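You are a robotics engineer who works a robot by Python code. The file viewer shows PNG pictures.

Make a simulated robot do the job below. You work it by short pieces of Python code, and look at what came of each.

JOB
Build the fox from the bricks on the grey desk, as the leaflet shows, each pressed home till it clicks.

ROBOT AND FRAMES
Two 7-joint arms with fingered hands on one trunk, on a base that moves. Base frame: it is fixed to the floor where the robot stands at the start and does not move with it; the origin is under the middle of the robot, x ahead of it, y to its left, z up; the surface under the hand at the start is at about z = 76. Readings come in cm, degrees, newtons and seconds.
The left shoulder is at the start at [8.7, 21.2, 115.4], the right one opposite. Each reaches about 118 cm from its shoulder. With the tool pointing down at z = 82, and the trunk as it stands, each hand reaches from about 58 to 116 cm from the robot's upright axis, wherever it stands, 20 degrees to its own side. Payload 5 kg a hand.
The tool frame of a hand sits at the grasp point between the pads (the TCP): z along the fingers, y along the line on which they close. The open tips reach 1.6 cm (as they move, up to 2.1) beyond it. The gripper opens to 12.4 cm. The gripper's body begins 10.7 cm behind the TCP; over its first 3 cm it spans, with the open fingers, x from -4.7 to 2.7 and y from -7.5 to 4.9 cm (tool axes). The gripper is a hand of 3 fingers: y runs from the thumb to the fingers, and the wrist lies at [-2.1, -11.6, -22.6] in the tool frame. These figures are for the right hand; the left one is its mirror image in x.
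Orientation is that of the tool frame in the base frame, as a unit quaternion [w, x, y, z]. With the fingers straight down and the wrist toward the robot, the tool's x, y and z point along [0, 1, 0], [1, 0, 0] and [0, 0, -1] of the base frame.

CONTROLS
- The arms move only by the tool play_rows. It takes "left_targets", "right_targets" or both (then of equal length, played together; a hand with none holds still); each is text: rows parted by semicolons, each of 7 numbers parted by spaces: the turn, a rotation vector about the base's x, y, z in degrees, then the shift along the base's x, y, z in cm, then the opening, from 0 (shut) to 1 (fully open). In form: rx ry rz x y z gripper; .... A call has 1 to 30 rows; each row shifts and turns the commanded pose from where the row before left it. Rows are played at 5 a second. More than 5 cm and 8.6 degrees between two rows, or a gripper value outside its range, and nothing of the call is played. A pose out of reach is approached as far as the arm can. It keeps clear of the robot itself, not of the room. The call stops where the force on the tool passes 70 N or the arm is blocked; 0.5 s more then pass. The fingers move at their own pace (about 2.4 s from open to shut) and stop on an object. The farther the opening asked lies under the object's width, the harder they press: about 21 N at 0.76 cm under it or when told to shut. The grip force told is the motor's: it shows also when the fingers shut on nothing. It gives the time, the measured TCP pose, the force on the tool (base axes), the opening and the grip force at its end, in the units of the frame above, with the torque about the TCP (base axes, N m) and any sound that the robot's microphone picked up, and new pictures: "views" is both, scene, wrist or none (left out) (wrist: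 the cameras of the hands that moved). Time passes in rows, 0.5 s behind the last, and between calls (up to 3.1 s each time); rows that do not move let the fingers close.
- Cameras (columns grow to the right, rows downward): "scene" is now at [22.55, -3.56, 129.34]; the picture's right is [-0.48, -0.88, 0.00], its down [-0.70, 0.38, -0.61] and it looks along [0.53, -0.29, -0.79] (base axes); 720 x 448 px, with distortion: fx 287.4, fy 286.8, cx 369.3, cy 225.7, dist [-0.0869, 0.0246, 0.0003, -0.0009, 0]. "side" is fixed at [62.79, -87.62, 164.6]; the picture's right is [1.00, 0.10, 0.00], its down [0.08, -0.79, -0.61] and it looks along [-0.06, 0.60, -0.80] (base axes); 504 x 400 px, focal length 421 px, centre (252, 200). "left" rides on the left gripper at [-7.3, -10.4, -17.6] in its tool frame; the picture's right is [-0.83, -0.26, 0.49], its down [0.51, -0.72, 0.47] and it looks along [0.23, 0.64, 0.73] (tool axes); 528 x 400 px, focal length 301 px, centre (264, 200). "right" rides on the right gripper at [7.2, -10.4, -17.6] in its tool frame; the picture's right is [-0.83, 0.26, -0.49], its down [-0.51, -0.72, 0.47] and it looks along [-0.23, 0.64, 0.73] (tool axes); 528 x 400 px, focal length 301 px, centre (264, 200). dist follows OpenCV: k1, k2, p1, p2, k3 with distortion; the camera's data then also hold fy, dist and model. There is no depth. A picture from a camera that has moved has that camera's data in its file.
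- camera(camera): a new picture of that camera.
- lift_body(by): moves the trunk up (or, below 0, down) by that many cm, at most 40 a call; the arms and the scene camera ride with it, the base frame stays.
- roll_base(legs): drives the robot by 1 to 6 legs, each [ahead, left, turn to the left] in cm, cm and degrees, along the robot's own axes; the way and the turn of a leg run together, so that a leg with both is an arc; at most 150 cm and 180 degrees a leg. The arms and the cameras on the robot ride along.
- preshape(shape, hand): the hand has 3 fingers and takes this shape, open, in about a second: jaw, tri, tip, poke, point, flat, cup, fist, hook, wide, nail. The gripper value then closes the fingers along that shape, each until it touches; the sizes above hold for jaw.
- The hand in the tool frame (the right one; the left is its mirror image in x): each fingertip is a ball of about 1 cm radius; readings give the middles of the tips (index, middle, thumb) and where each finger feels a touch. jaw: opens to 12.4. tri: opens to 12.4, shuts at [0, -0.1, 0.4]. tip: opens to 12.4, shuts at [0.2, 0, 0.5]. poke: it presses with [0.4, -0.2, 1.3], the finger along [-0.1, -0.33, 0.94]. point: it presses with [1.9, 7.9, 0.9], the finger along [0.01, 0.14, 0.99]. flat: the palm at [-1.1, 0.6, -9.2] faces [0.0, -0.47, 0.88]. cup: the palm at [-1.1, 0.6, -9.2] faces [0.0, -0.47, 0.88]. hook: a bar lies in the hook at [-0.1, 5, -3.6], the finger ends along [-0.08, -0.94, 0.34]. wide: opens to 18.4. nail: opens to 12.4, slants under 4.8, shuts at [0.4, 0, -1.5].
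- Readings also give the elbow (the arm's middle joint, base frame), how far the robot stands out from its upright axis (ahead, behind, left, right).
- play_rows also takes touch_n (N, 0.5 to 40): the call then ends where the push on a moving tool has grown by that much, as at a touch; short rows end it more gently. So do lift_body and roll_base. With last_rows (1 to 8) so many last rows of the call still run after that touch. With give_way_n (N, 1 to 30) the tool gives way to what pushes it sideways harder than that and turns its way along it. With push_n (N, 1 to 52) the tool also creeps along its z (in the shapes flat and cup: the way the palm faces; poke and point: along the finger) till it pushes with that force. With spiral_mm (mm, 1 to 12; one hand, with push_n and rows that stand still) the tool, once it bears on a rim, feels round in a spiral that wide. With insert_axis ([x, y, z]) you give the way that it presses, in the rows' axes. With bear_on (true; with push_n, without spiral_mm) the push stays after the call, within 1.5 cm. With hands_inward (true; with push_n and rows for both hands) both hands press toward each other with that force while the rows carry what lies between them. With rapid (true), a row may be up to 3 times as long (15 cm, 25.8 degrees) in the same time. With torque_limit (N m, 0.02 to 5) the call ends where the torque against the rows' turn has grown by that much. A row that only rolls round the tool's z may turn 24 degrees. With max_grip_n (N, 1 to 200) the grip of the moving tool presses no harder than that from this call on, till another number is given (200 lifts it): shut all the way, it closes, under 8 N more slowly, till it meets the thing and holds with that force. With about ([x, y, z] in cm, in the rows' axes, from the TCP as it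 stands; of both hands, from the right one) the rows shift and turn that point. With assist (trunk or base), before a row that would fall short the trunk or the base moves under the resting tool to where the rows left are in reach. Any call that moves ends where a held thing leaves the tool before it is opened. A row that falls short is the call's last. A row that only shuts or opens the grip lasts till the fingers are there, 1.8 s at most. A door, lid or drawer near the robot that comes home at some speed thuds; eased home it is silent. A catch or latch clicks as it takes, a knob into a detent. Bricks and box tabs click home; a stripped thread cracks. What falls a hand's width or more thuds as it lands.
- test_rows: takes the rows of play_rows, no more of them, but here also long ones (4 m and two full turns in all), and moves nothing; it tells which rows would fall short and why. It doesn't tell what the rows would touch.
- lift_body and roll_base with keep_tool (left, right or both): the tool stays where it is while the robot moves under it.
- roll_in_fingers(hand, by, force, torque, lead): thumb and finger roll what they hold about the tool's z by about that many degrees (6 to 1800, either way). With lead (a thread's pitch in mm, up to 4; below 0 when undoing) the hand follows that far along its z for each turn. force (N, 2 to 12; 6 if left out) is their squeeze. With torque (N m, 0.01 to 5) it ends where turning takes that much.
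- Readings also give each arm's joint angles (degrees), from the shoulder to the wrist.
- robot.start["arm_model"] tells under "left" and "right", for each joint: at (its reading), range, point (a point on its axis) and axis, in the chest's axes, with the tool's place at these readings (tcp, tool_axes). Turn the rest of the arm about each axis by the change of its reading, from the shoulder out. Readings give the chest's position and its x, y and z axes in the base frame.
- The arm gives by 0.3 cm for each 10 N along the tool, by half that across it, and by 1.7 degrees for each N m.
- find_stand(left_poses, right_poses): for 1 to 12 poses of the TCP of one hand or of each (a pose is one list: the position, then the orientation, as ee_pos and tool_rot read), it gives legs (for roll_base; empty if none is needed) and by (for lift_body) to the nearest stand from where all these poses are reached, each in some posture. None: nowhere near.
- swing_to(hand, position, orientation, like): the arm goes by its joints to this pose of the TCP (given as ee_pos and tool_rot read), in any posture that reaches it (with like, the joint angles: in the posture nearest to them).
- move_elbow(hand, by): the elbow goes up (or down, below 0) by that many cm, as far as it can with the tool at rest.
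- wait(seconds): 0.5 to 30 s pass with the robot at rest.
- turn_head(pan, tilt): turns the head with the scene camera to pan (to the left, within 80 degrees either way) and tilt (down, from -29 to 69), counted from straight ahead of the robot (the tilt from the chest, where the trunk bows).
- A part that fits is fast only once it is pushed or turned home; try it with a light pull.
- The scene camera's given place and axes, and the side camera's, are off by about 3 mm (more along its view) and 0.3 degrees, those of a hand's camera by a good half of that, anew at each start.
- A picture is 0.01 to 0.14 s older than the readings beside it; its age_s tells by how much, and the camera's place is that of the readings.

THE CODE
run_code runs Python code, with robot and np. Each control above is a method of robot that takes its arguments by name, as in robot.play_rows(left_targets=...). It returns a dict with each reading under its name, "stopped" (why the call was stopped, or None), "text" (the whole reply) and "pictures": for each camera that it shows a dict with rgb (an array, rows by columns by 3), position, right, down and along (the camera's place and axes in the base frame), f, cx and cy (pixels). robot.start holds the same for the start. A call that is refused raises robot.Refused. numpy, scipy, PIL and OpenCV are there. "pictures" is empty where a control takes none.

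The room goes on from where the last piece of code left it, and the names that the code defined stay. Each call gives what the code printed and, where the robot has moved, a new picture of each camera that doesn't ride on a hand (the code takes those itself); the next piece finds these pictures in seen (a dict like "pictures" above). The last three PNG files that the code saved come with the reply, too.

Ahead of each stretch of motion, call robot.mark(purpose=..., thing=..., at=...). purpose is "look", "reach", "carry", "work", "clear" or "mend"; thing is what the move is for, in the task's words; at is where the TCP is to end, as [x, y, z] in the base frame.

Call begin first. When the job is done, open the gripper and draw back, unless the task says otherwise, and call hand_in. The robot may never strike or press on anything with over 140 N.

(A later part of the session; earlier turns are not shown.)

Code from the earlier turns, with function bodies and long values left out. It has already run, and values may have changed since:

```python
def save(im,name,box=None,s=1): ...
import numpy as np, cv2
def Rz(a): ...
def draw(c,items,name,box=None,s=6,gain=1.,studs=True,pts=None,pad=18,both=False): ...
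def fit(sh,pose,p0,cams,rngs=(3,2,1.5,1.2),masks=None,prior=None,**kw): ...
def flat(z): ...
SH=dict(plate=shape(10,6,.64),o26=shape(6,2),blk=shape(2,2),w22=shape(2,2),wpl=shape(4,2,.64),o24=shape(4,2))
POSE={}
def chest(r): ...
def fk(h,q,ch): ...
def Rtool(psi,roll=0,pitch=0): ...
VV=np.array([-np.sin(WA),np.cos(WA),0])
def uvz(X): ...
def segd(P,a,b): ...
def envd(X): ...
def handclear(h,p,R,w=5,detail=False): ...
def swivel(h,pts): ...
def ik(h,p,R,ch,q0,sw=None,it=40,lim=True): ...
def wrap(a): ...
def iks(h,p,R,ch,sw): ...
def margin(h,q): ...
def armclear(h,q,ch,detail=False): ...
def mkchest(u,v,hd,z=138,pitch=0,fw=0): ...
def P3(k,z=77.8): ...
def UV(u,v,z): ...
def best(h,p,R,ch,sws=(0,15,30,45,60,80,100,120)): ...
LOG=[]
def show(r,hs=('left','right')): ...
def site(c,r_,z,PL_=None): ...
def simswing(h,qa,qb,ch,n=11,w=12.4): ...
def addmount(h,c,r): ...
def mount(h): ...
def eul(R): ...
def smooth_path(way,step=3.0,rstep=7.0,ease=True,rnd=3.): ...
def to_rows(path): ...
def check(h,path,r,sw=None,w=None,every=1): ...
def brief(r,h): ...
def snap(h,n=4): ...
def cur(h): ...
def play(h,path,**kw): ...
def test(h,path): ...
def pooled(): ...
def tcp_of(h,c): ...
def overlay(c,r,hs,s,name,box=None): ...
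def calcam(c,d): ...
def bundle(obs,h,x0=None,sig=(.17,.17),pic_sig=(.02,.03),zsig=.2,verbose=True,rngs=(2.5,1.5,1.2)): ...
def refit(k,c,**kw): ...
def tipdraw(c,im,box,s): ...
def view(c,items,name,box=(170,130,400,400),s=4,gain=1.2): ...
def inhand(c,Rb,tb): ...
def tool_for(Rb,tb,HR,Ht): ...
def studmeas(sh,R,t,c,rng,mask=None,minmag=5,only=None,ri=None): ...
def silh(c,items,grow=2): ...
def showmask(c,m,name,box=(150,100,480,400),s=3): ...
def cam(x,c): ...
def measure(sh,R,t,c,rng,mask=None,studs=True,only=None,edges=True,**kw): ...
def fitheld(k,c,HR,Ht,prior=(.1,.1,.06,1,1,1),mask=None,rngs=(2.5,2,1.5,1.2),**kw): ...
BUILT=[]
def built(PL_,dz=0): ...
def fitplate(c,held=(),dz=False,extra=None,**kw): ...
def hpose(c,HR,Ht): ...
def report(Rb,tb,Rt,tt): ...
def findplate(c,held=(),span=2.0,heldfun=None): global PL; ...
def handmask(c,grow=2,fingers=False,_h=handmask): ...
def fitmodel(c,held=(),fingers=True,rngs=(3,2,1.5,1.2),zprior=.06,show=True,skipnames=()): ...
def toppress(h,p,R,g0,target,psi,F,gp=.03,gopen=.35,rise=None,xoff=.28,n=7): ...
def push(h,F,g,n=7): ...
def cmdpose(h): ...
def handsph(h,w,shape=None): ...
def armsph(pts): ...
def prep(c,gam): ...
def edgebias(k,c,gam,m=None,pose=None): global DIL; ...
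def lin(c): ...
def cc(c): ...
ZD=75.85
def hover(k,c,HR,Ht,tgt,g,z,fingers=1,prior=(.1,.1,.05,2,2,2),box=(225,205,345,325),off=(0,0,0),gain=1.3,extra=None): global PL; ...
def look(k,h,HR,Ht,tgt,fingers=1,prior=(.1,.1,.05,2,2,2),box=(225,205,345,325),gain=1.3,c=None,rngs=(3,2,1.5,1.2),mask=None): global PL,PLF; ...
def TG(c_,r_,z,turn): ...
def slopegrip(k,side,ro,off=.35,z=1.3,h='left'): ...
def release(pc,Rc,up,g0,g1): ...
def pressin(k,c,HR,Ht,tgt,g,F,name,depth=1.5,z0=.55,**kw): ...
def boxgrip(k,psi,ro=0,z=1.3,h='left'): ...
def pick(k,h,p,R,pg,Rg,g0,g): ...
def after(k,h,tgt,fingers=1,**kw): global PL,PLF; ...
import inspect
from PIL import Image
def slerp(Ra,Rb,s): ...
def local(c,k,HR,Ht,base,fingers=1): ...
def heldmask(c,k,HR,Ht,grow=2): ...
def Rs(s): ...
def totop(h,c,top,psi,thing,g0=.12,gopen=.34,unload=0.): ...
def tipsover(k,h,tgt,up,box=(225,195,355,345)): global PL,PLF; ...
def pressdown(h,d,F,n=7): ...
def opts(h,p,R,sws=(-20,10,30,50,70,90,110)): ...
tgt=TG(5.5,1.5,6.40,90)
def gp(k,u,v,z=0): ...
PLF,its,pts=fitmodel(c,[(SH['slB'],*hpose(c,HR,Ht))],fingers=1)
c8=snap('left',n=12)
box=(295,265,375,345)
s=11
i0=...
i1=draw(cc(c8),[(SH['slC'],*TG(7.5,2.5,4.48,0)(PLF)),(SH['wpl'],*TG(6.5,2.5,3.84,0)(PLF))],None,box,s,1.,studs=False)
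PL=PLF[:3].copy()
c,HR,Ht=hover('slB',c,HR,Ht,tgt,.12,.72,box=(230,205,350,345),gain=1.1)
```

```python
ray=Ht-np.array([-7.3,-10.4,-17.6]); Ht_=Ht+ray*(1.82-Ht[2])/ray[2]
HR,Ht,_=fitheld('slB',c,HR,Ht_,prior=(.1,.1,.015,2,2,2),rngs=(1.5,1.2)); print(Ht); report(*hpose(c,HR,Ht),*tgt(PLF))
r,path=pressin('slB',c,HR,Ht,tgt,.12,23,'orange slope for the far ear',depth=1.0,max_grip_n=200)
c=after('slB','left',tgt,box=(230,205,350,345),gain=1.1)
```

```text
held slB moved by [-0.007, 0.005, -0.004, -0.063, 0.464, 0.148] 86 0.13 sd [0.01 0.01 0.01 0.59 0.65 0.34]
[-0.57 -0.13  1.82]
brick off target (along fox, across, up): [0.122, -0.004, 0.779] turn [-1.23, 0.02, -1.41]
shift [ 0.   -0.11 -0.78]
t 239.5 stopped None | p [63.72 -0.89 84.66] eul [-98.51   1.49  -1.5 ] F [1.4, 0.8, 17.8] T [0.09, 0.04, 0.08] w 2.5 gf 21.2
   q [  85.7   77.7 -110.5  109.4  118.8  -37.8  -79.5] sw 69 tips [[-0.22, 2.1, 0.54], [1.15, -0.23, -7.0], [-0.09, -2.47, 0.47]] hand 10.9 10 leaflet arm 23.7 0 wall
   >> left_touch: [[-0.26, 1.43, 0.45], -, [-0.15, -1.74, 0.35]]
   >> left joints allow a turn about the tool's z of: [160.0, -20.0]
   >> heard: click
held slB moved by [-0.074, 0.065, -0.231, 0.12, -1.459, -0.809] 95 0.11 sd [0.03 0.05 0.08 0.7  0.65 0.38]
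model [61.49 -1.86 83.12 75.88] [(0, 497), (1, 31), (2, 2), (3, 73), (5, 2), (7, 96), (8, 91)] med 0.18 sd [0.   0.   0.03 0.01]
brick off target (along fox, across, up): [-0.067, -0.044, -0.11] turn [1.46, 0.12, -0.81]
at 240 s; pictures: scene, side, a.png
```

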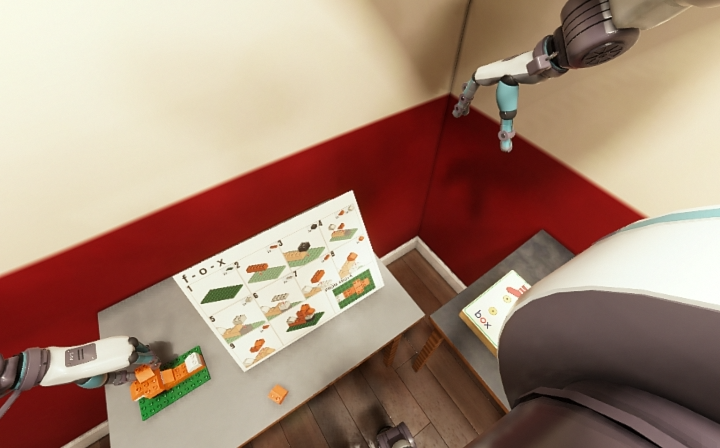

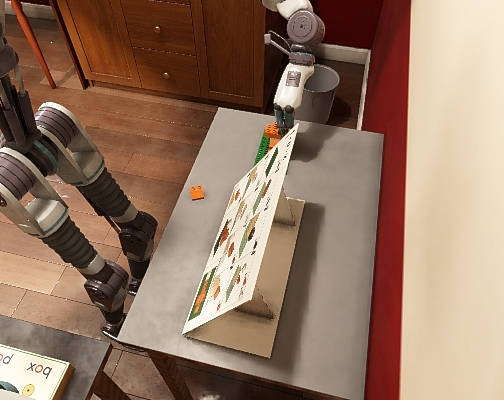

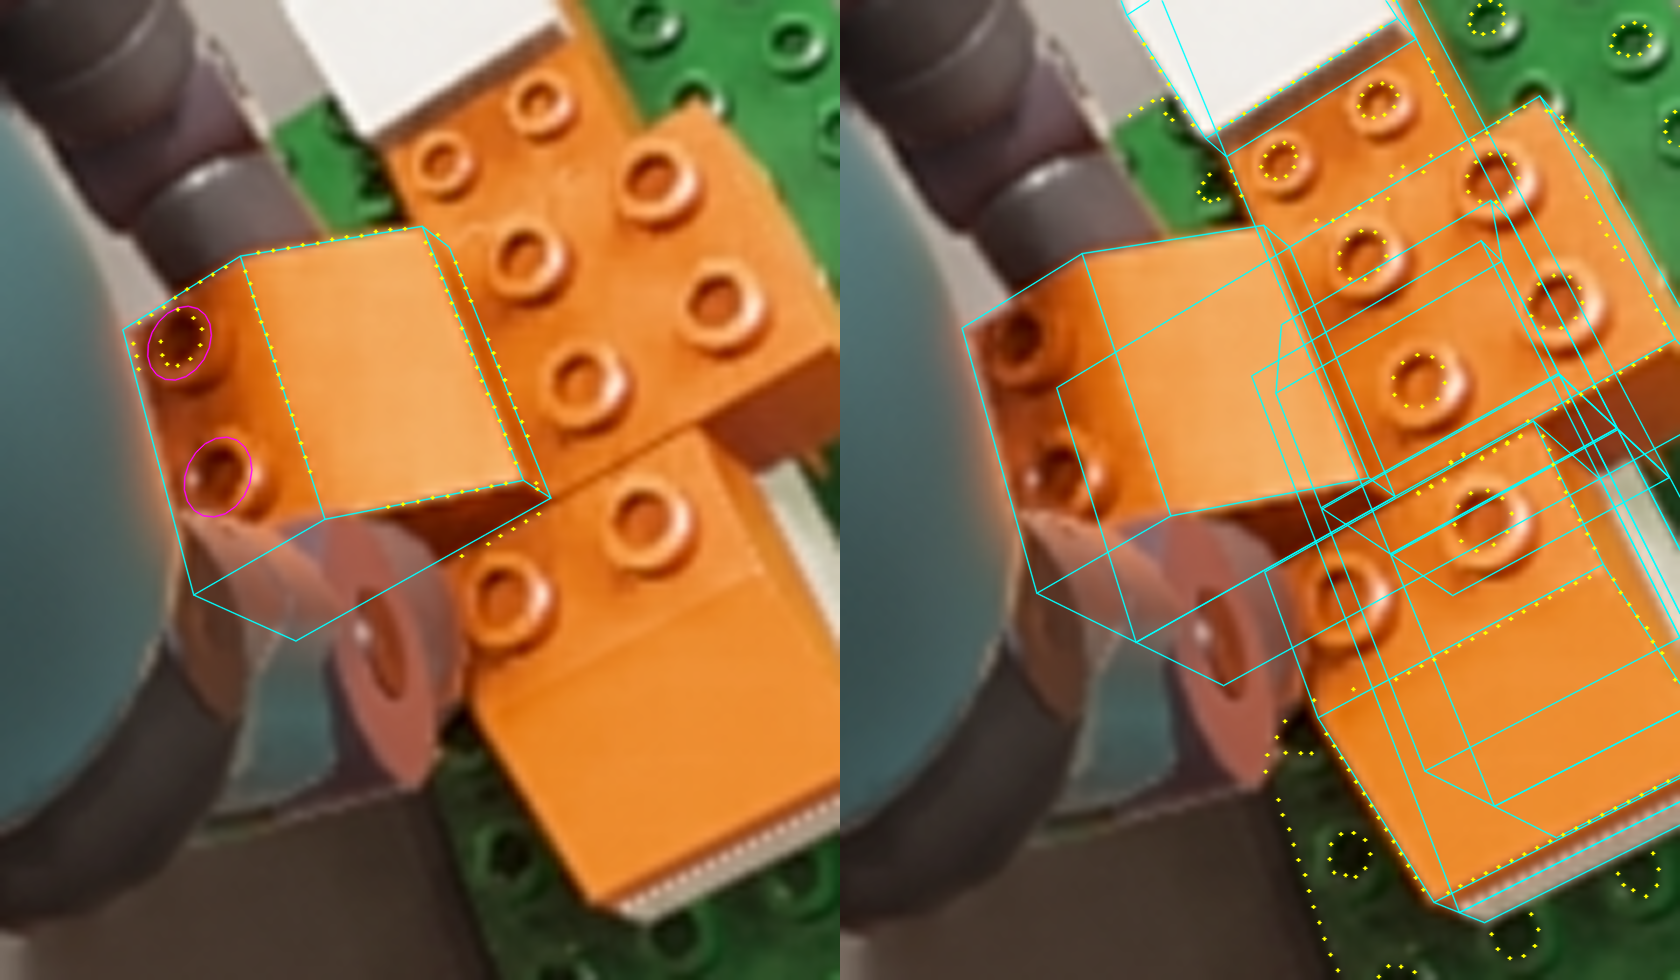

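```python
BUILT.append(('slB',5.5,1.5,6.40,90))
pc,Rc=path[-1][0],path[-1][1]; p,R=cur('left'); print(pc,p)
pg,Rg=slopegrip('slA',-1,0,off=.2,z=1.45); print(pg,uvz(pg),eul(Rg))
p1=pc+[0,0,.85]
way=[(p1,Rc,.34),(p1+[-.6,0,3.0],Rtool(-100,0),.36),(UV(52,3,87),Rtool(-122,0),.38),(pg+[0,0,5.2]+2.5*np.r_[VV[:2],0],Rtool(-155,0),.38),(pg+[0,0,3.4],Rg,.38)]
path=release(pc,Rc,.85,.12,.34)+smooth_path(way,step=3.0,rstep=7,rnd=3.5)[1:]
print(len(path)); check('left',path,LOG[-1],every=2); test('left',path); check('left',[(pg,Rg,.38)],LOG[-1])
for a,b,g in path[3:10]: print(uvz(a))
```

```text
[63.81 -0.67 83.92] [63.77 -0.62 84.64]
[ 41.67 -20.21  77.72] [ 44.09 -14.18  77.72] [-159.45    0.      0.  ]
20
0 [63.3  8.3 83.9] [-98.   2.  -2.] g0.12 True [  83   78 -109  109  119  -38  -80] sw69 hand 10.3 11 desk arm 23.9 0 wall
2 [63.3  8.3 84.8] [-98.   2.  -2.] g0.12 True [  86   78 -111  110  119  -38  -80] sw69 hand 11.1 11 desk arm 23.9 0 wall
4 [63.2  8.3 85.2] [-99.   1.  -1.] g0.34 True [  88   78 -112  110  119  -38  -79] sw69 hand 10.8 10 leaflet arm 23.8 0 wall
6 [61.5  7.6 86.7] [-102.    1.   -1.] g0.36 True [  94   78 -118  113  117  -41  -78] sw69 hand 10.0 10 leaflet arm 24.4 0 wall
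8 [57.3  5.6 87.4] [-111.    0.    0.] g0.37 True [  98   78 -122  118  114  -44  -80] sw69 hand 9.5 11 leaflet arm 24.9 0 leaflet
10 [52.7  2.5 86.8] [-122.    0.    0.] g0.38 True [  96   76 -123  122  110  -45  -82] sw69 hand 9.3 12 leaflet arm 22.0 0 leaflet
12 [49.5 -1.6 85.7] [-132.    0.    0.] g0.38 True [  95   70 -124  125  106  -46  -83] sw69 hand 9.0 12 leaflet arm 17.6 0 leaflet
14 [46.9 -6.5 84.4] [-143.    0.    0.] g0.38 True [  94   61 -126  126  103  -45  -82] sw69 hand 8.0 15 leaflet arm 12.7 0 leaflet
16 [ 44.8 -11.2  82.7] [-154.    0.    0.] g0.38 True [  93   51 -128  126  101  -45  -82] sw69 hand 6.7 0 leaflet arm 9.0 0 leaflet
18 [ 44.1 -13.8  81.4] [-159.    0.    0.] g0.38 True [  93   45 -128  124  101  -44  -83] sw69 hand 6.0 0 leaflet arm 7.5 0 leaflet
19 [ 44.1 -14.2  81.1] [-159.    0.    0.] g0.38 True [  93   44 -128  123  101  -44  -83] sw69 hand 5.8 0 leaflet arm 7.3 0 leaflet
every row is in reach
left fingertips at the last pose, as now bent (base frame): [[39.6, -20.8, 80.6], [42.3, -21.3, 88.2], [43.9, -19.3, 80.8]]
0 [ 44.1 -14.2  77.7] [-159.    0.    0.] g0.38 True [  89   43 -128  120   99  -43  -84] sw69 hand 4.0 11 desk arm 5.6 0 leaflet
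[63.27  8.27 84.77]
[63.19  8.26 85.17]
[62.71  8.08 85.95]
[61.54  7.56 86.68]
[59.68  6.71 87.33]
[57.27  5.56 87.38]
[54.81  4.21 87.15]
at 240 s; pictures: scene, side
```

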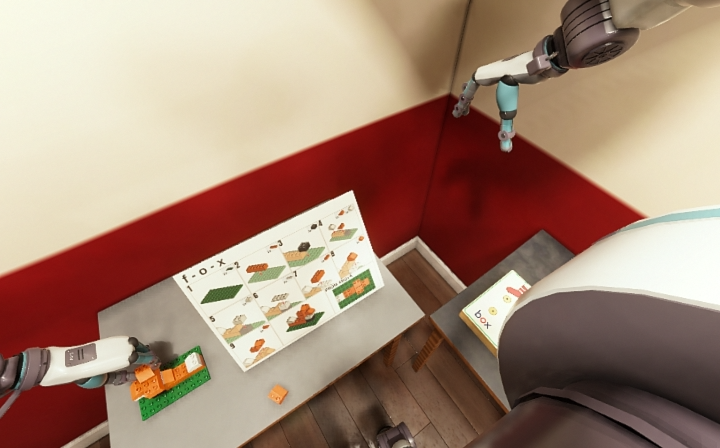

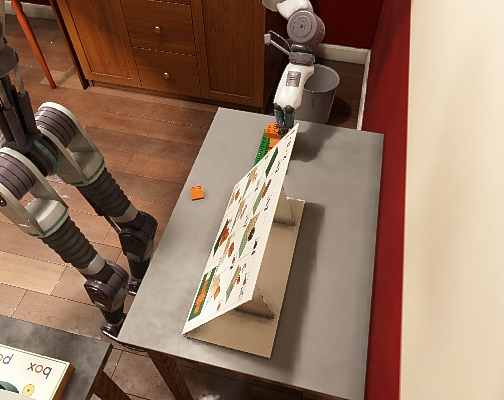

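```python
way=[(p1,Rc,.34),(p1+[-.2,0,3.2],Rtool(-99.5,0),.36),(UV(52,3.5,87),Rtool(-122,0),.38),(pg+[0,0,5.2]+2.5*np.r_[VV[:2],0],Rtool(-155,0),.38),(pg+[0,0,3.4],Rg,.38)]
rest=smooth_path(way,step=2.8,rstep=7,rnd=2.2)
path=release(pc,Rc,.85,.12,.34)+rest[1:]
print([uvz(a).round(1).tolist() for a,b,g in path[3:9]])
robot.mark(purpose='reach',thing='orange slope for the near ear',at=pg.round(1).tolist())
r=play('left',path)
c=snap('left'); p,R=tcp_of('left',c)
POSE['slA']=refit('slA',c,masks=[handmask(c,fingers=True)],rngs=(6,4,3,2,1.5,1.2))
view(c,[(SH['slA'],*flat(ZD)(POSE['slA']))],'a.png',box=(200,190,350,340),s=6,gain=1.1)
```

```text
[[63.3, 8.3, 84.8], [63.2, 8.3, 85.4], [62.7, 8.0, 86.8], [61.0, 7.3, 87.7], [58.4, 6.3, 87.6], [55.9, 5.2, 87.3]]
t 244.5 stopped None | p [ 41.64 -20.33  81.12] eul [-159.38   -0.57    0.02] F [-0.1, 0.2, -0.1] T [0.01, 0.0, -0.02] w 4.68 gf 0.1
   q [  82.3   48.2 -116.   123.1   95.6  -53.   -81. ] sw 78 tips [[-0.17, 3.3, 0.57], [1.21, -0.42, -5.78], [-0.04, -3.45, 0.26]] hand 5.7 0 leaflet arm 7.4 0 leaflet
   >> left joints allow a turn about the tool's z of: [170.0, -210.0]
slA [ 41.67 -20.15 -69.62] was [ 41.71 -20.19 -69.45] 106 0.1 [0.01 0.01 0.33]
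at 245 s; pictures: scene, side, a.png
```

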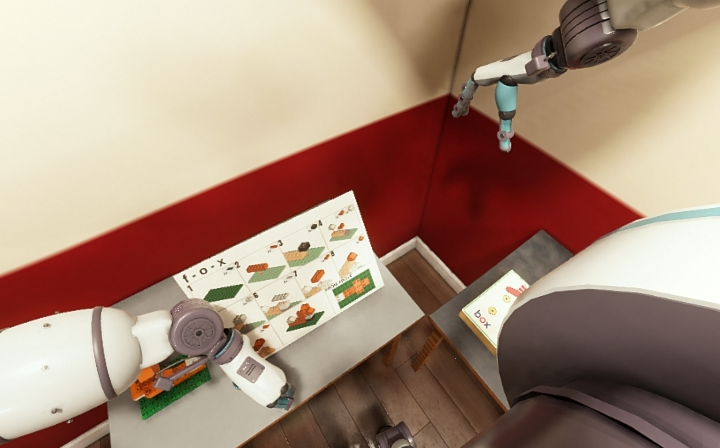

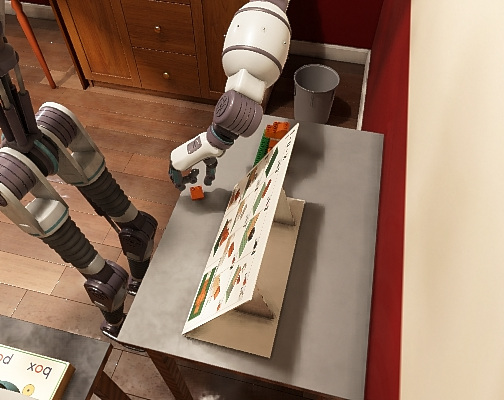

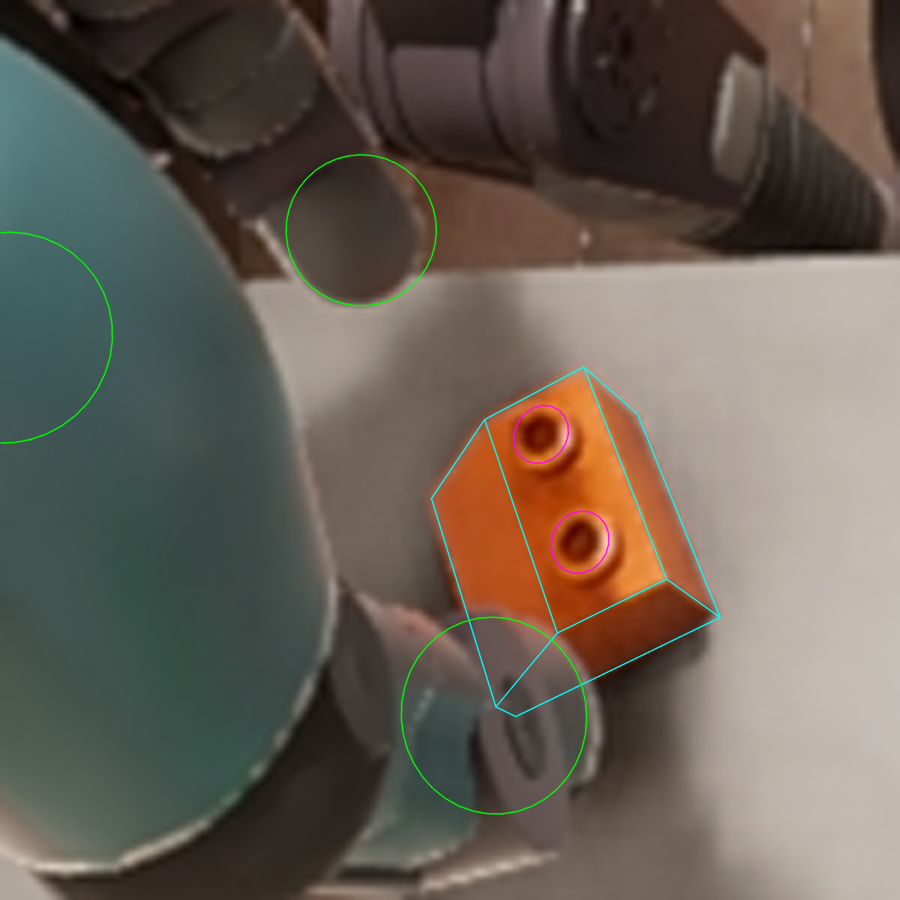

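```python
pg,Rg=slopegrip('slA',-1,0,off=.25,z=1.45)
r,c,p,R,HR,Ht=pick('slA','left',p,R,pg,Rg,.38,.12)
tgt=TG(5.5,3.5,6.40,-90)
Rt,tt=tgt(PLF); pF,RF=tool_for(Rt,tt,HR,Ht); print(pF,eul(RF)); Ht0=Ht.copy()
print('tips in brick frame',(np.array(c['read']['left_fingertips'])-Ht)@HR)
```

```text
t 246.9 stopped None | p [ 41.79 -20.22  77.71] eul [-159.89    0.32   -0.06] F [0.1, 0.3, -0.6] T [0.0, 0.02, -0.03] w 2.89 gf 21.1
   q [  80.    47.1 -117.1  120.    94.6  -50.8  -83.9] sw 77 tips [[-0.25, 2.19, 0.57], [1.23, -0.46, -6.4], [-0.05, -2.26, 0.31]] hand 4.0 11 desk arm 5.8 0 leaflet
   >> left_touch: [[-0.18, 1.59, 0.5], -, [0.0, -1.56, 0.3]]
   >> left joints allow a turn about the tool's z of: [170.0, -220.0]
[ 41.59 -20.2   77.74] [ 41.6  -20.12  77.72] [-159.88    0.34   -0.07]
slA [ 41.44 -20.24 -72.  ] was [ 41.67 -20.15 -69.62] 102 0.16 [0.01 0.01 0.31]
[-0.02  0.15  1.89]
held slA moved by [0.018, -0.013, -0.051, 0.159, 1.455, 0.063] 102 0.15 sd [0.03 0.06 0.09 0.53 0.4  0.33]
[60.12  0.08 84.81] [-94.76   0.34  -0.07]
tips in brick frame [[-0.16 -2.04  1.32]
 [ 1.18  0.67  8.29]
 [-0.12  2.41  1.57]]
at 247 s; pictures: scene, side, b.png
```

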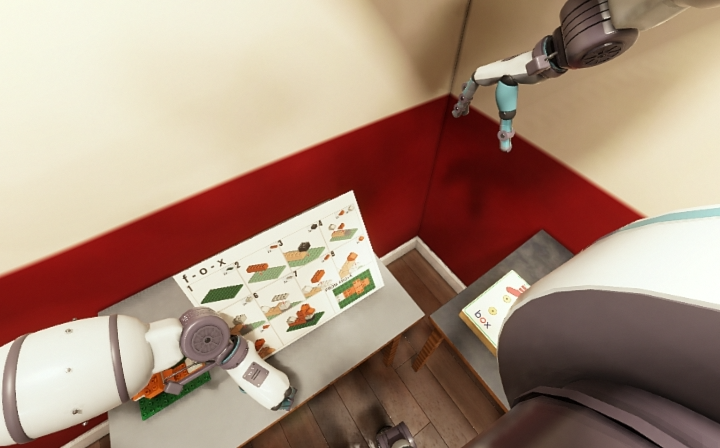

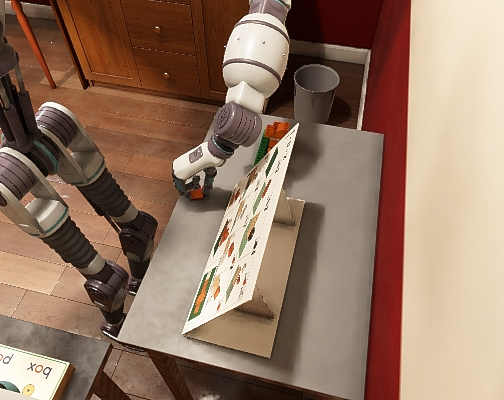

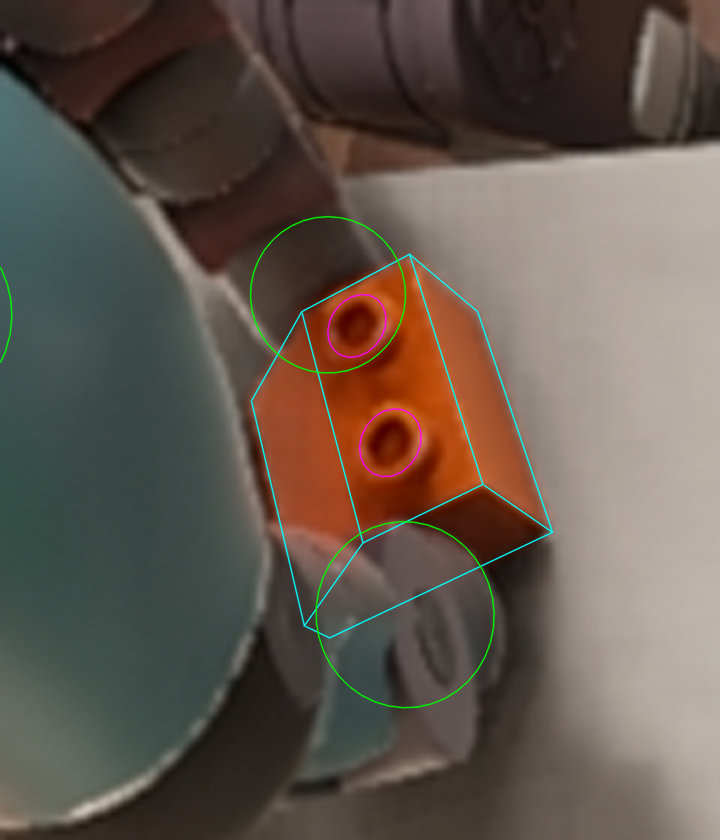

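```python
e2=Rz(PL[2])[:,1]
way=[(p,R,.12),(UV(44.3,-11.5,82.5),Rtool(-152,0),.12),(UV(49.5,2,87),Rtool(-118,0),.12),(UV(56,7.8,88),Rtool(-98,0),.12),(pF+[0,0,2.0]+.3*e2,RF,.12)]
path=smooth_path(way,step=2.6,rstep=6,rnd=4); print(len(path))
mh=min(handclear('left',a,b,3.2) for a,b,g in path[1:]); print(mh); test('left',path)
for a,b,g in path[-7:]: print((Rz(PL[2]).T@(a+b@Ht-tt)).round(1),end=' ')
if mh>3.9:
    robot.mark(purpose='carry',thing='orange slope for the near ear',at=pF.round(1).tolist())
    r=play('left',path)
    c,HR,Ht=look('slA','left',HR,Ht,tgt,box=(215,205,335,345),gain=1.1,prior=(.15,.15,.05,4,4,4),rngs=(4,3,2,1.5,1.2)); print(Ht)
```

```text
18
4.253417180532537
every row is in reach
left fingertips at the last pose, as now bent (base frame): [[59.5, -2.1, 86.3], [61.1, 0.5, 93.2], [60.1, 2.4, 86.5]]
[-5.   8.4  2.3] [-3.3  6.6  2.7] [-1.9  4.6  2.7] [-0.9  2.8  2.6] [-0.3  1.5  2.4] [-0.1  0.6  2.1] [-0.   0.3  2. ] t 250.8 stopped None | p [59.9  0.  86.8] eul [-94.7    0.33   0.36] F [-0.3, -0.4, -0.5] T [0.04, -0.01, 0.0] w 2.88 gf 20.4
   q [  85.7   82.5 -110.4  116.5  110.4  -37.1  -68.6] sw 69 tips [[-0.23, 2.36, 0.48], [1.21, -0.26, -7.15], [-0.05, -2.26, 0.31]] hand 11.0 10 leaflet arm 27.9 0 wall
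   >> left_touch: [[-0.18, 1.57, 0.52], -, [-0.05, -1.53, 0.25]]
   >> left joints allow a turn about the tool's z of: [170.0, -20.0]
held slA moved by [-0.074, 0.008, 0.016, 0.506, 0.877, -0.718] 100 0.11 sd [0.02 0.03 0.04 0.45 0.41 0.35]
model [61.44 -1.92 82.61 75.88] [(0, 542), (1, 3), (2, 1), (3, 33), (5, 3), (7, 28), (8, 55)] med 0.23 sd [0.   0.01 0.04 0.02]
brick off target (along fox, across, up): [0.051, 0.234, 1.866] turn [0.92, -0.82, -0.17]
[-0.12  0.13  1.87]
at 251 s; pictures: scene, side, a.png
```

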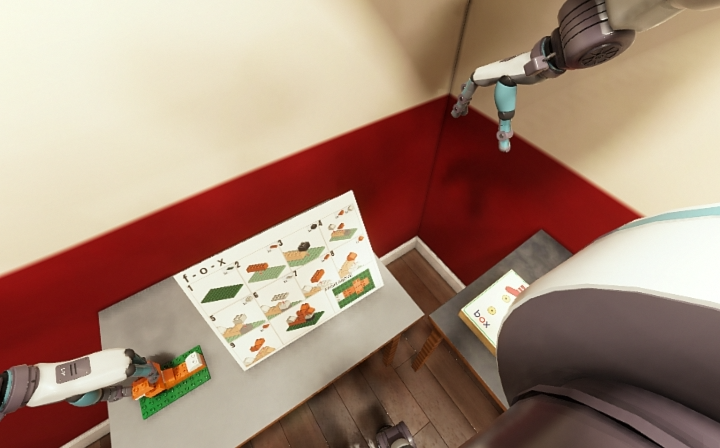

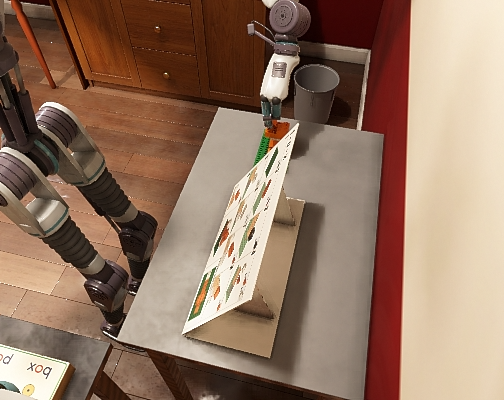

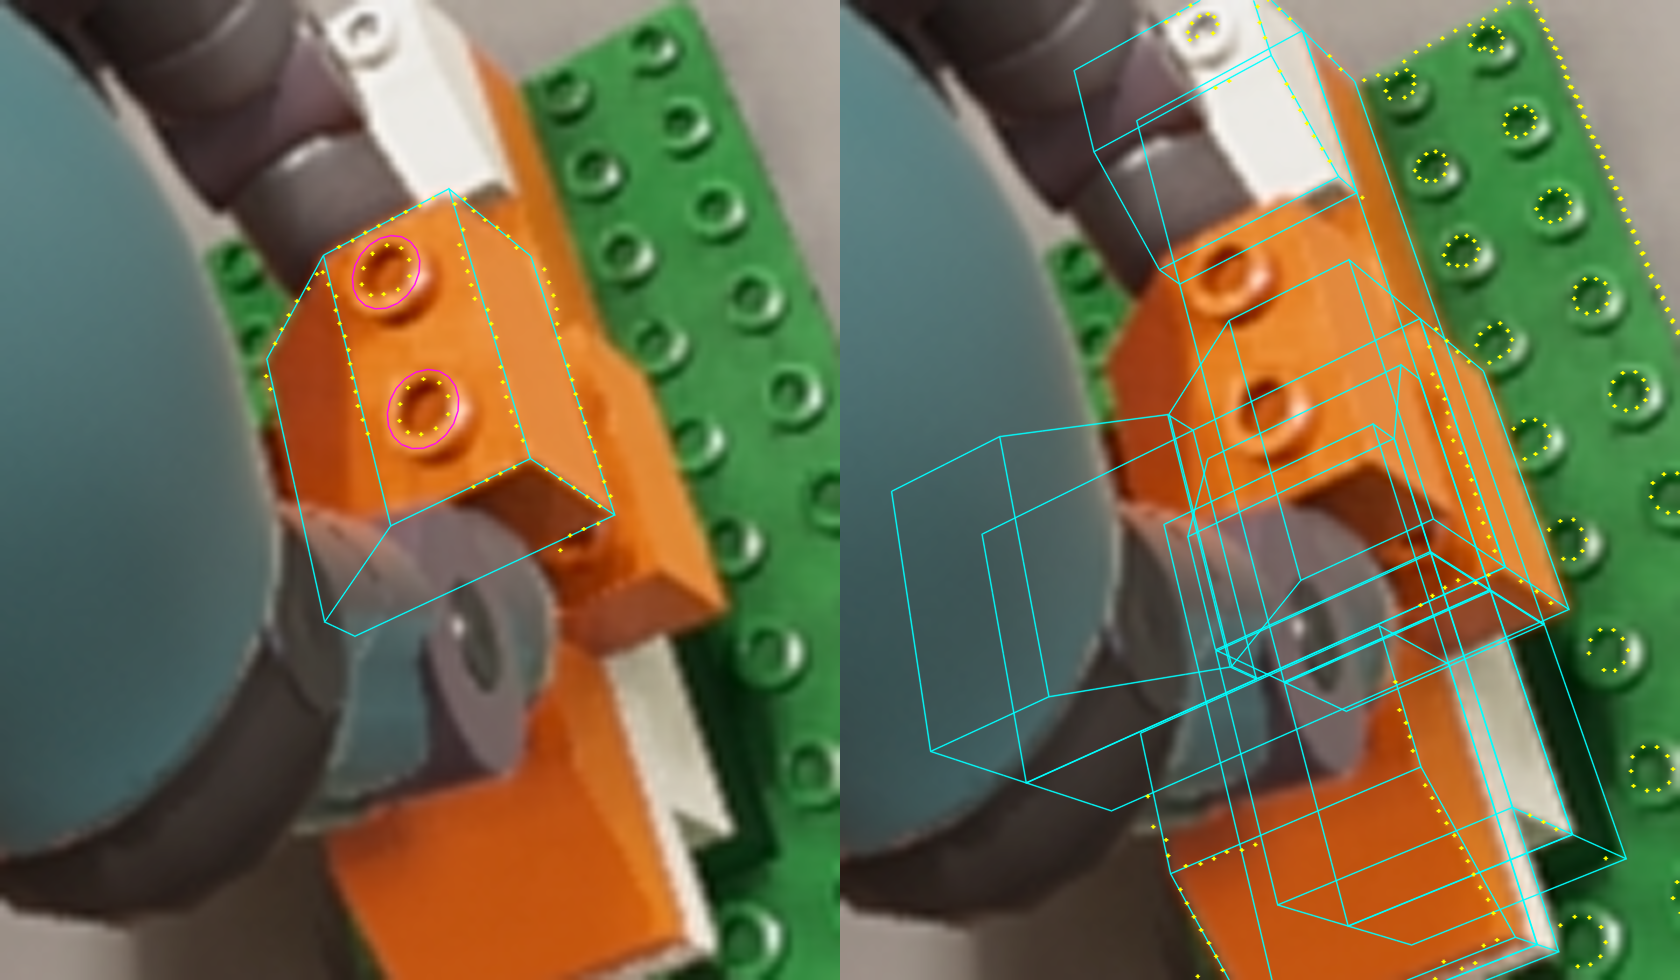

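```python
e2=Rz(PL[2])[:,1]
c,HR,Ht=hover('slA',c,HR,Ht,tgt,.12,.72,box=(225,205,345,345),gain=1.1,off=.1*e2,prior=(.1,.1,.03,2,2,2)); print(Ht)
pp,tb=local(c,'slA',HR,Ht,'o24')
```

```text
t 251.9 stopped None | p [59.95  0.07 85.77] eul [-94.48   1.17  -0.53] F [0.6, 0.0, -0.4] T [-0.04, -0.01, 0.03] w 2.89 gf 21.4
   q [  84.2   82.2 -110.5  115.8  111.4  -34.9  -70.8] sw 68 tips [[-0.23, 2.36, 0.48], [1.21, -0.26, -7.15], [-0.19, -2.33, 0.32]] hand 11.1 10 leaflet arm 28.3 0 wall
   >> left_touch: [[-0.28, 1.6, 0.55], -, [-0.2, -1.46, 0.3]]
   >> left joints allow a turn about the tool's z of: [170.0, -20.0]
held slA moved by [-0.094, 0.002, 0.005, -0.161, 0.132, 2.799] 101 0.11 sd [0.01 0.02 0.03 0.41 0.45 0.35]
model [61.34 -1.96 82.65 75.87] [(0, 546), (1, 4), (2, 1), (3, 32), (5, 3), (7, 6), (8, 60)] med 0.18 sd [0.   0.01 0.03 0.02]
brick off target (along fox, across, up): [0.063, 0.272, 0.777] turn [0.17, 0.09, 2.84]
[-0.21  0.13  1.86]
o24 local offset along,across [-0.01 -0.01] yaw -0.73 34 0.09 [0.01 0.02 0.42]
at 252 s; pictures: scene, side, a.png
```

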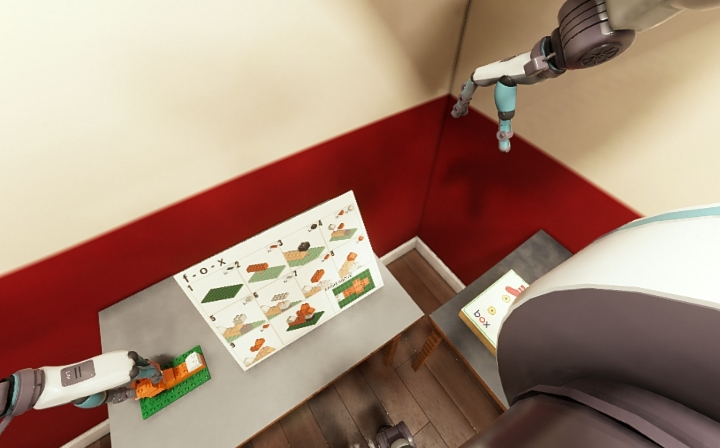

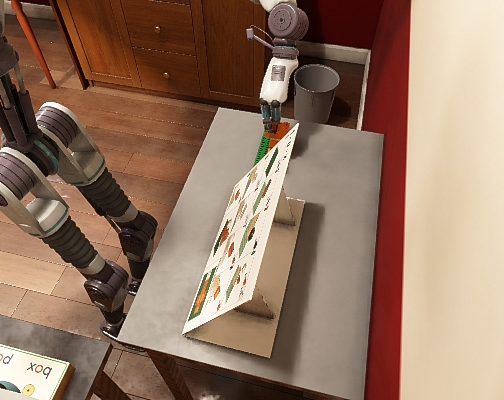

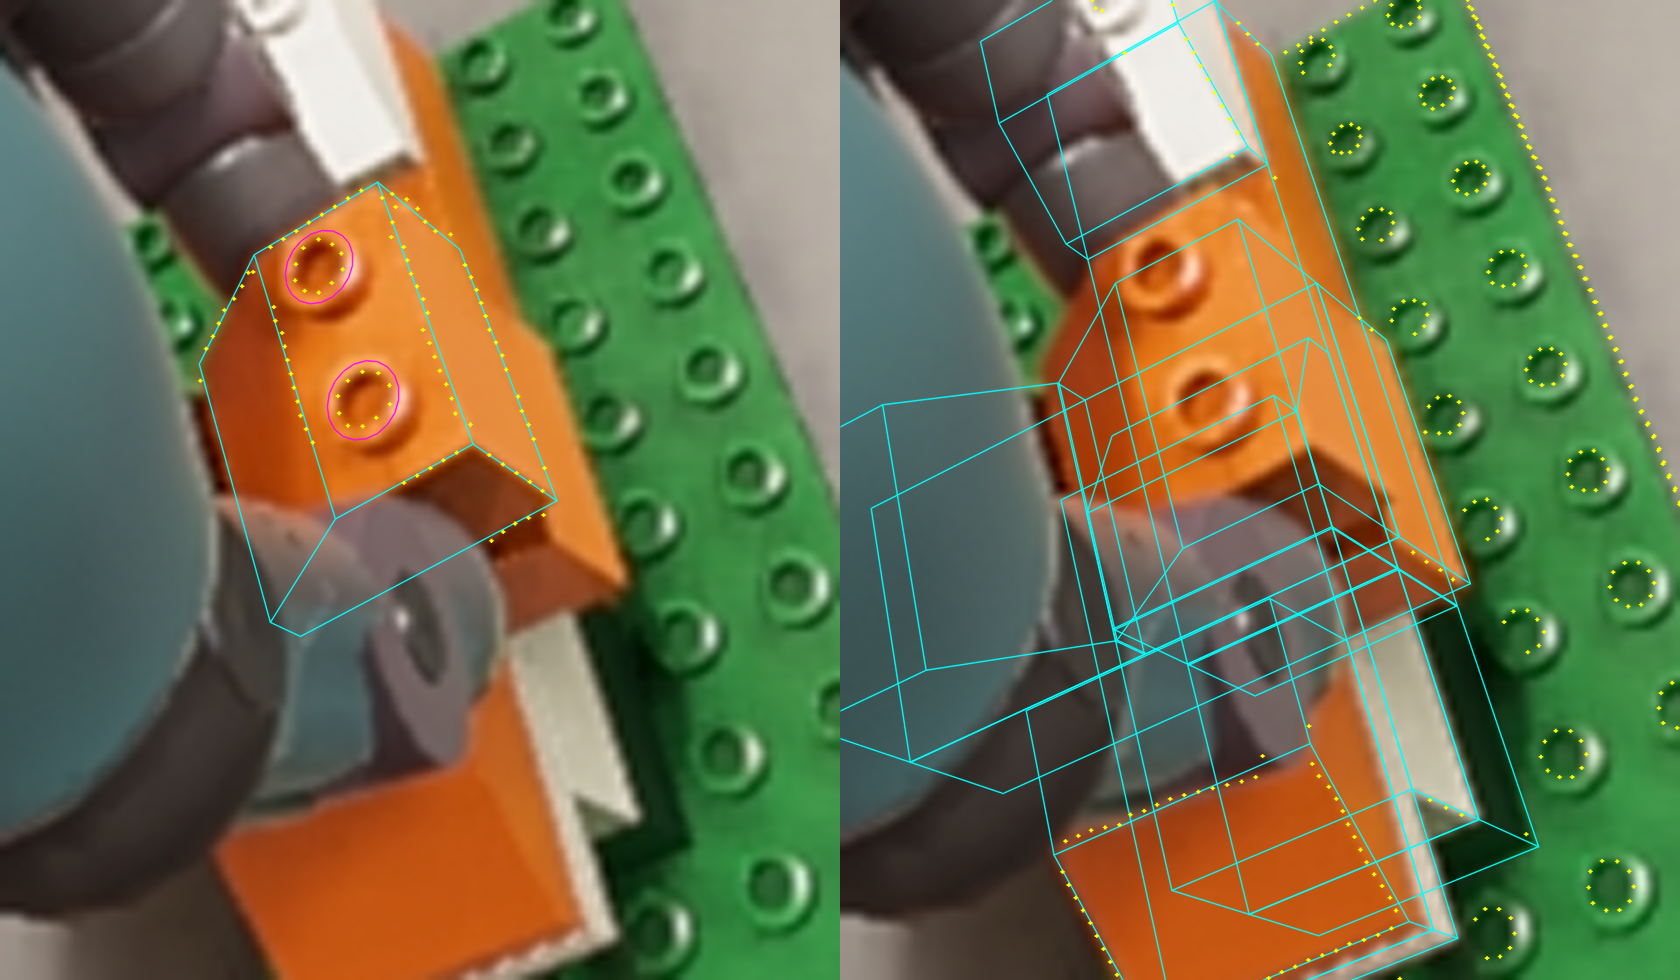

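```python
p,R=tcp_of('left',c); Rt,tt=tgt(PLF); pF,RF=tool_for(Rt,tt,HR,Ht)
pe=pF+[0,0,.55]+.02*e2
r=play('left',[(p,R,.12),(pe*.6+p*.4,slerp(R,RF,.7),.12),(pe,RF,.12)])
c,HR,Ht=look('slA','left',HR,Ht,tgt,box=(225,205,345,345),gain=1.1,prior=(.1,.1,.03,2,2,3)); print(Ht)
pp,tb=local(c,'slA',HR,Ht,'o24')
```

```text
t 252.6 stopped None | p [60.15 -0.04 85.48] eul [-96.89   1.54  -0.71] F [0.5, 0.2, -1.1] T [0.01, 0.01, 0.01] w 2.89 gf 21.3
   q [  83.9   81.5 -110.   114.9  113.   -36.2  -74.2] sw 69 tips [[-0.23, 2.36, 0.48], [1.21, -0.26, -7.15], [-0.19, -2.33, 0.32]] hand 11.1 10 leaflet arm 27.6 0 wall
   >> left_touch: [[-0.3, 1.62, 0.4], -, [-0.24, -1.52, 0.3]]
   >> left joints allow a turn about the tool's z of: [170.0, -20.0]
held slA moved by [0.02, 0.015, 0.011, 0.246, -0.267, -0.359] 96 0.09 sd [0.01 0.02 0.03 0.42 0.35 0.32]
model [61.37 -1.96 82.55 75.83] [(0, 552), (1, 6), (2, 2), (3, 22), (5, 3), (7, 8), (8, 63)] med 0.19 sd [0.   0.01 0.03 0.02]
brick off target (along fox, across, up): [-0.029, -0.014, 0.625] turn [-0.39, -0.03, -0.02]
[-0.19  0.11  1.85]
o24 local offset along,across [-0.02 -0.01] yaw -0.61 40 0.14 [0.01 0.02 0.41]
at 253 s; pictures: scene, side, a.png
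```

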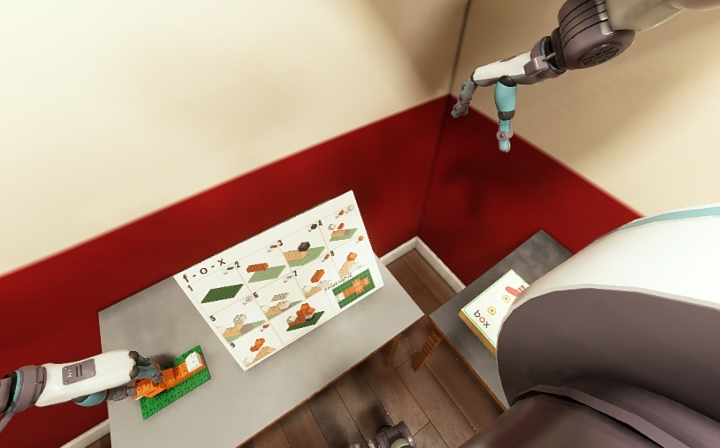

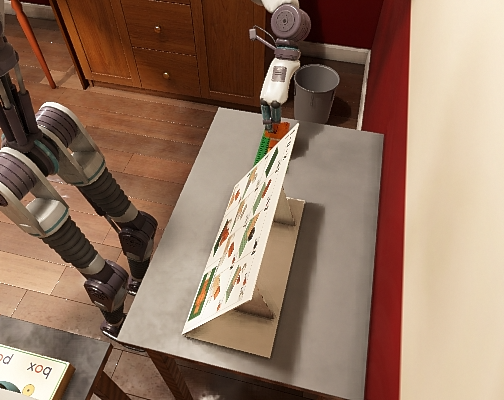

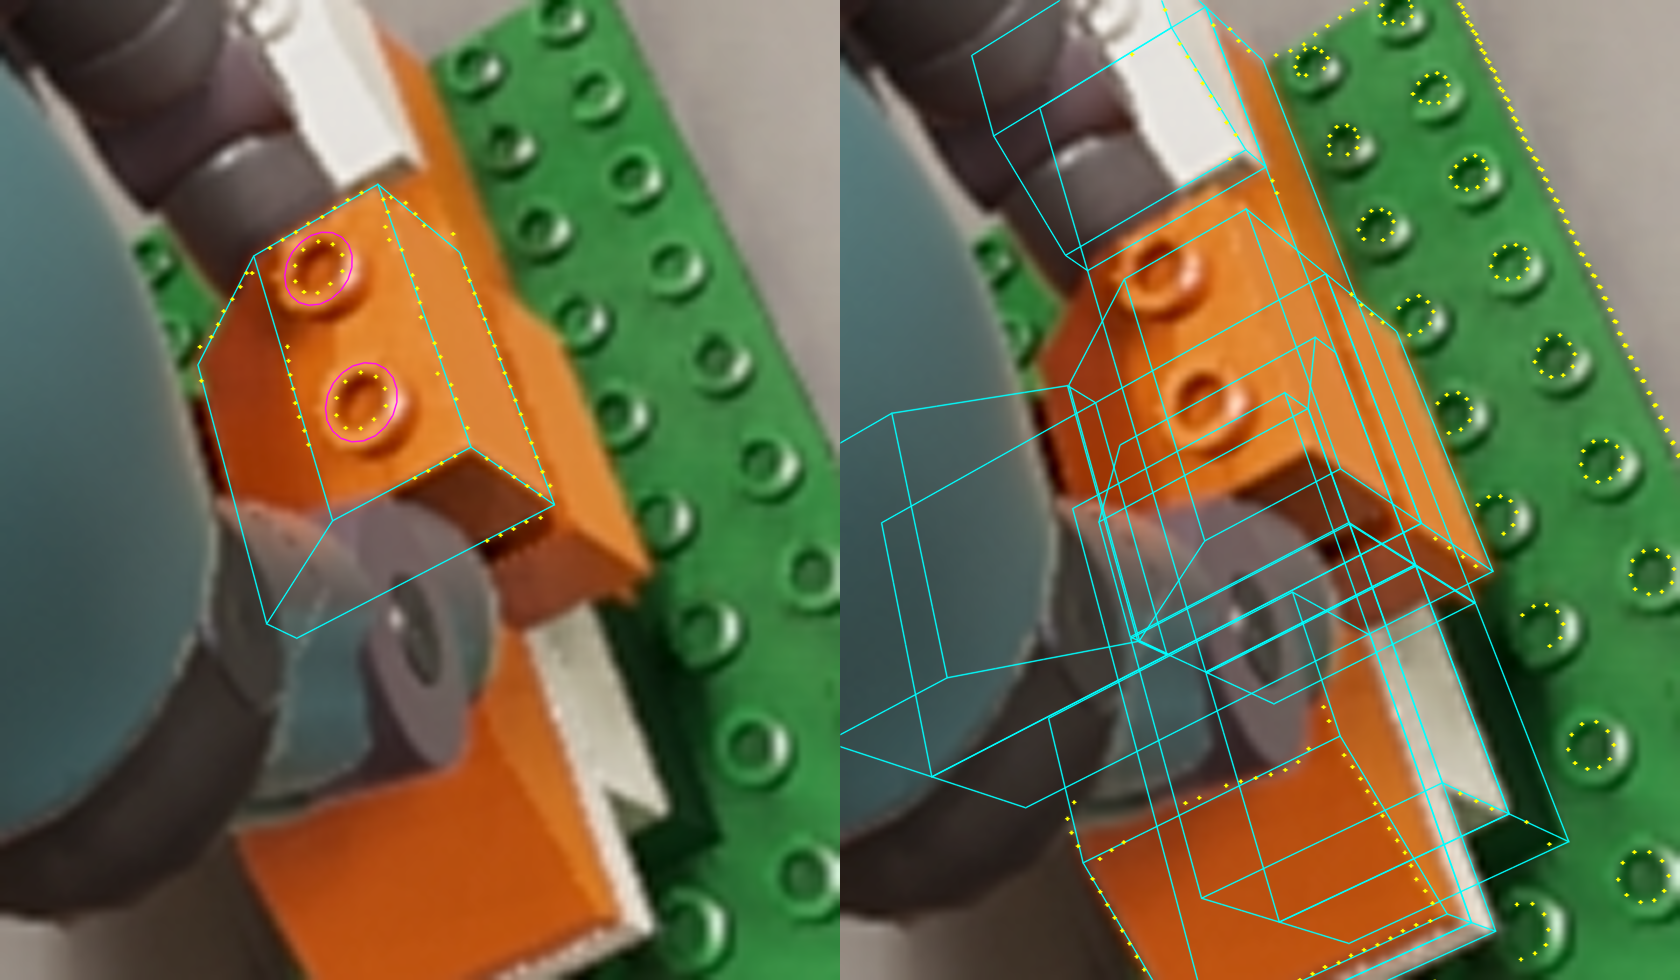

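```python
r,path=pressin('slA',c,HR,Ht,tgt,.12,23,'orange slope for the near ear',depth=1.0,z0=.5,max_grip_n=200)
c=after('slA','left',tgt,box=(225,205,345,345),gain=1.1)
```

```text
shift [-0.    0.03 -0.63]
t 255.1 stopped stopped in row 9 (left hand): the force on the tool changed by as much as was asked; the commanded pose now lies on the row's line, as far along as the tool got | p [60.29 -0.01 85.06] eul [-97.23   1.05  -0.28] F [0.2, 0.0, 3.0] T [0.1, 0.0, -0.03] w 2.72 gf 20.6
   q [  83.2   80.9 -109.6  114.3  112.7  -36.4  -73.9] sw 68 tips [[-0.18, 2.3, 0.47], [1.21, -0.26, -7.15], [-0.15, -2.33, 0.27]] hand 11.1 10 leaflet arm 27.4 0 wall
   >> left_touch: [[-0.22, 1.62, 0.54], -, [-0.07, -1.61, 0.42]]
   >> left joints allow a turn about the tool's z of: [170.0, -20.0]
   >> stopped in row 9 (left hand): the force on the tool changed by as much as was asked; the commanded pose now lies on the row's line, as far along as the tool got
held slA moved by [0.042, -0.015, 0.127, 0.669, 0.353, -0.94] 96 0.13 sd [0.03 0.04 0.07 0.43 0.51 0.44]
model [61.46 -1.82 82.42 75.96] [(0, 558), (1, 4), (2, 3), (3, 24), (5, 3), (7, 7), (8, 59)] med 0.18 sd [0.   0.01 0.03 0.02]
brick off target (along fox, across, up): [-0.002, -0.034, 0.247] turn [0.35, -0.67, -0.94]
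at 255 s; pictures: scene, side, a.png
```

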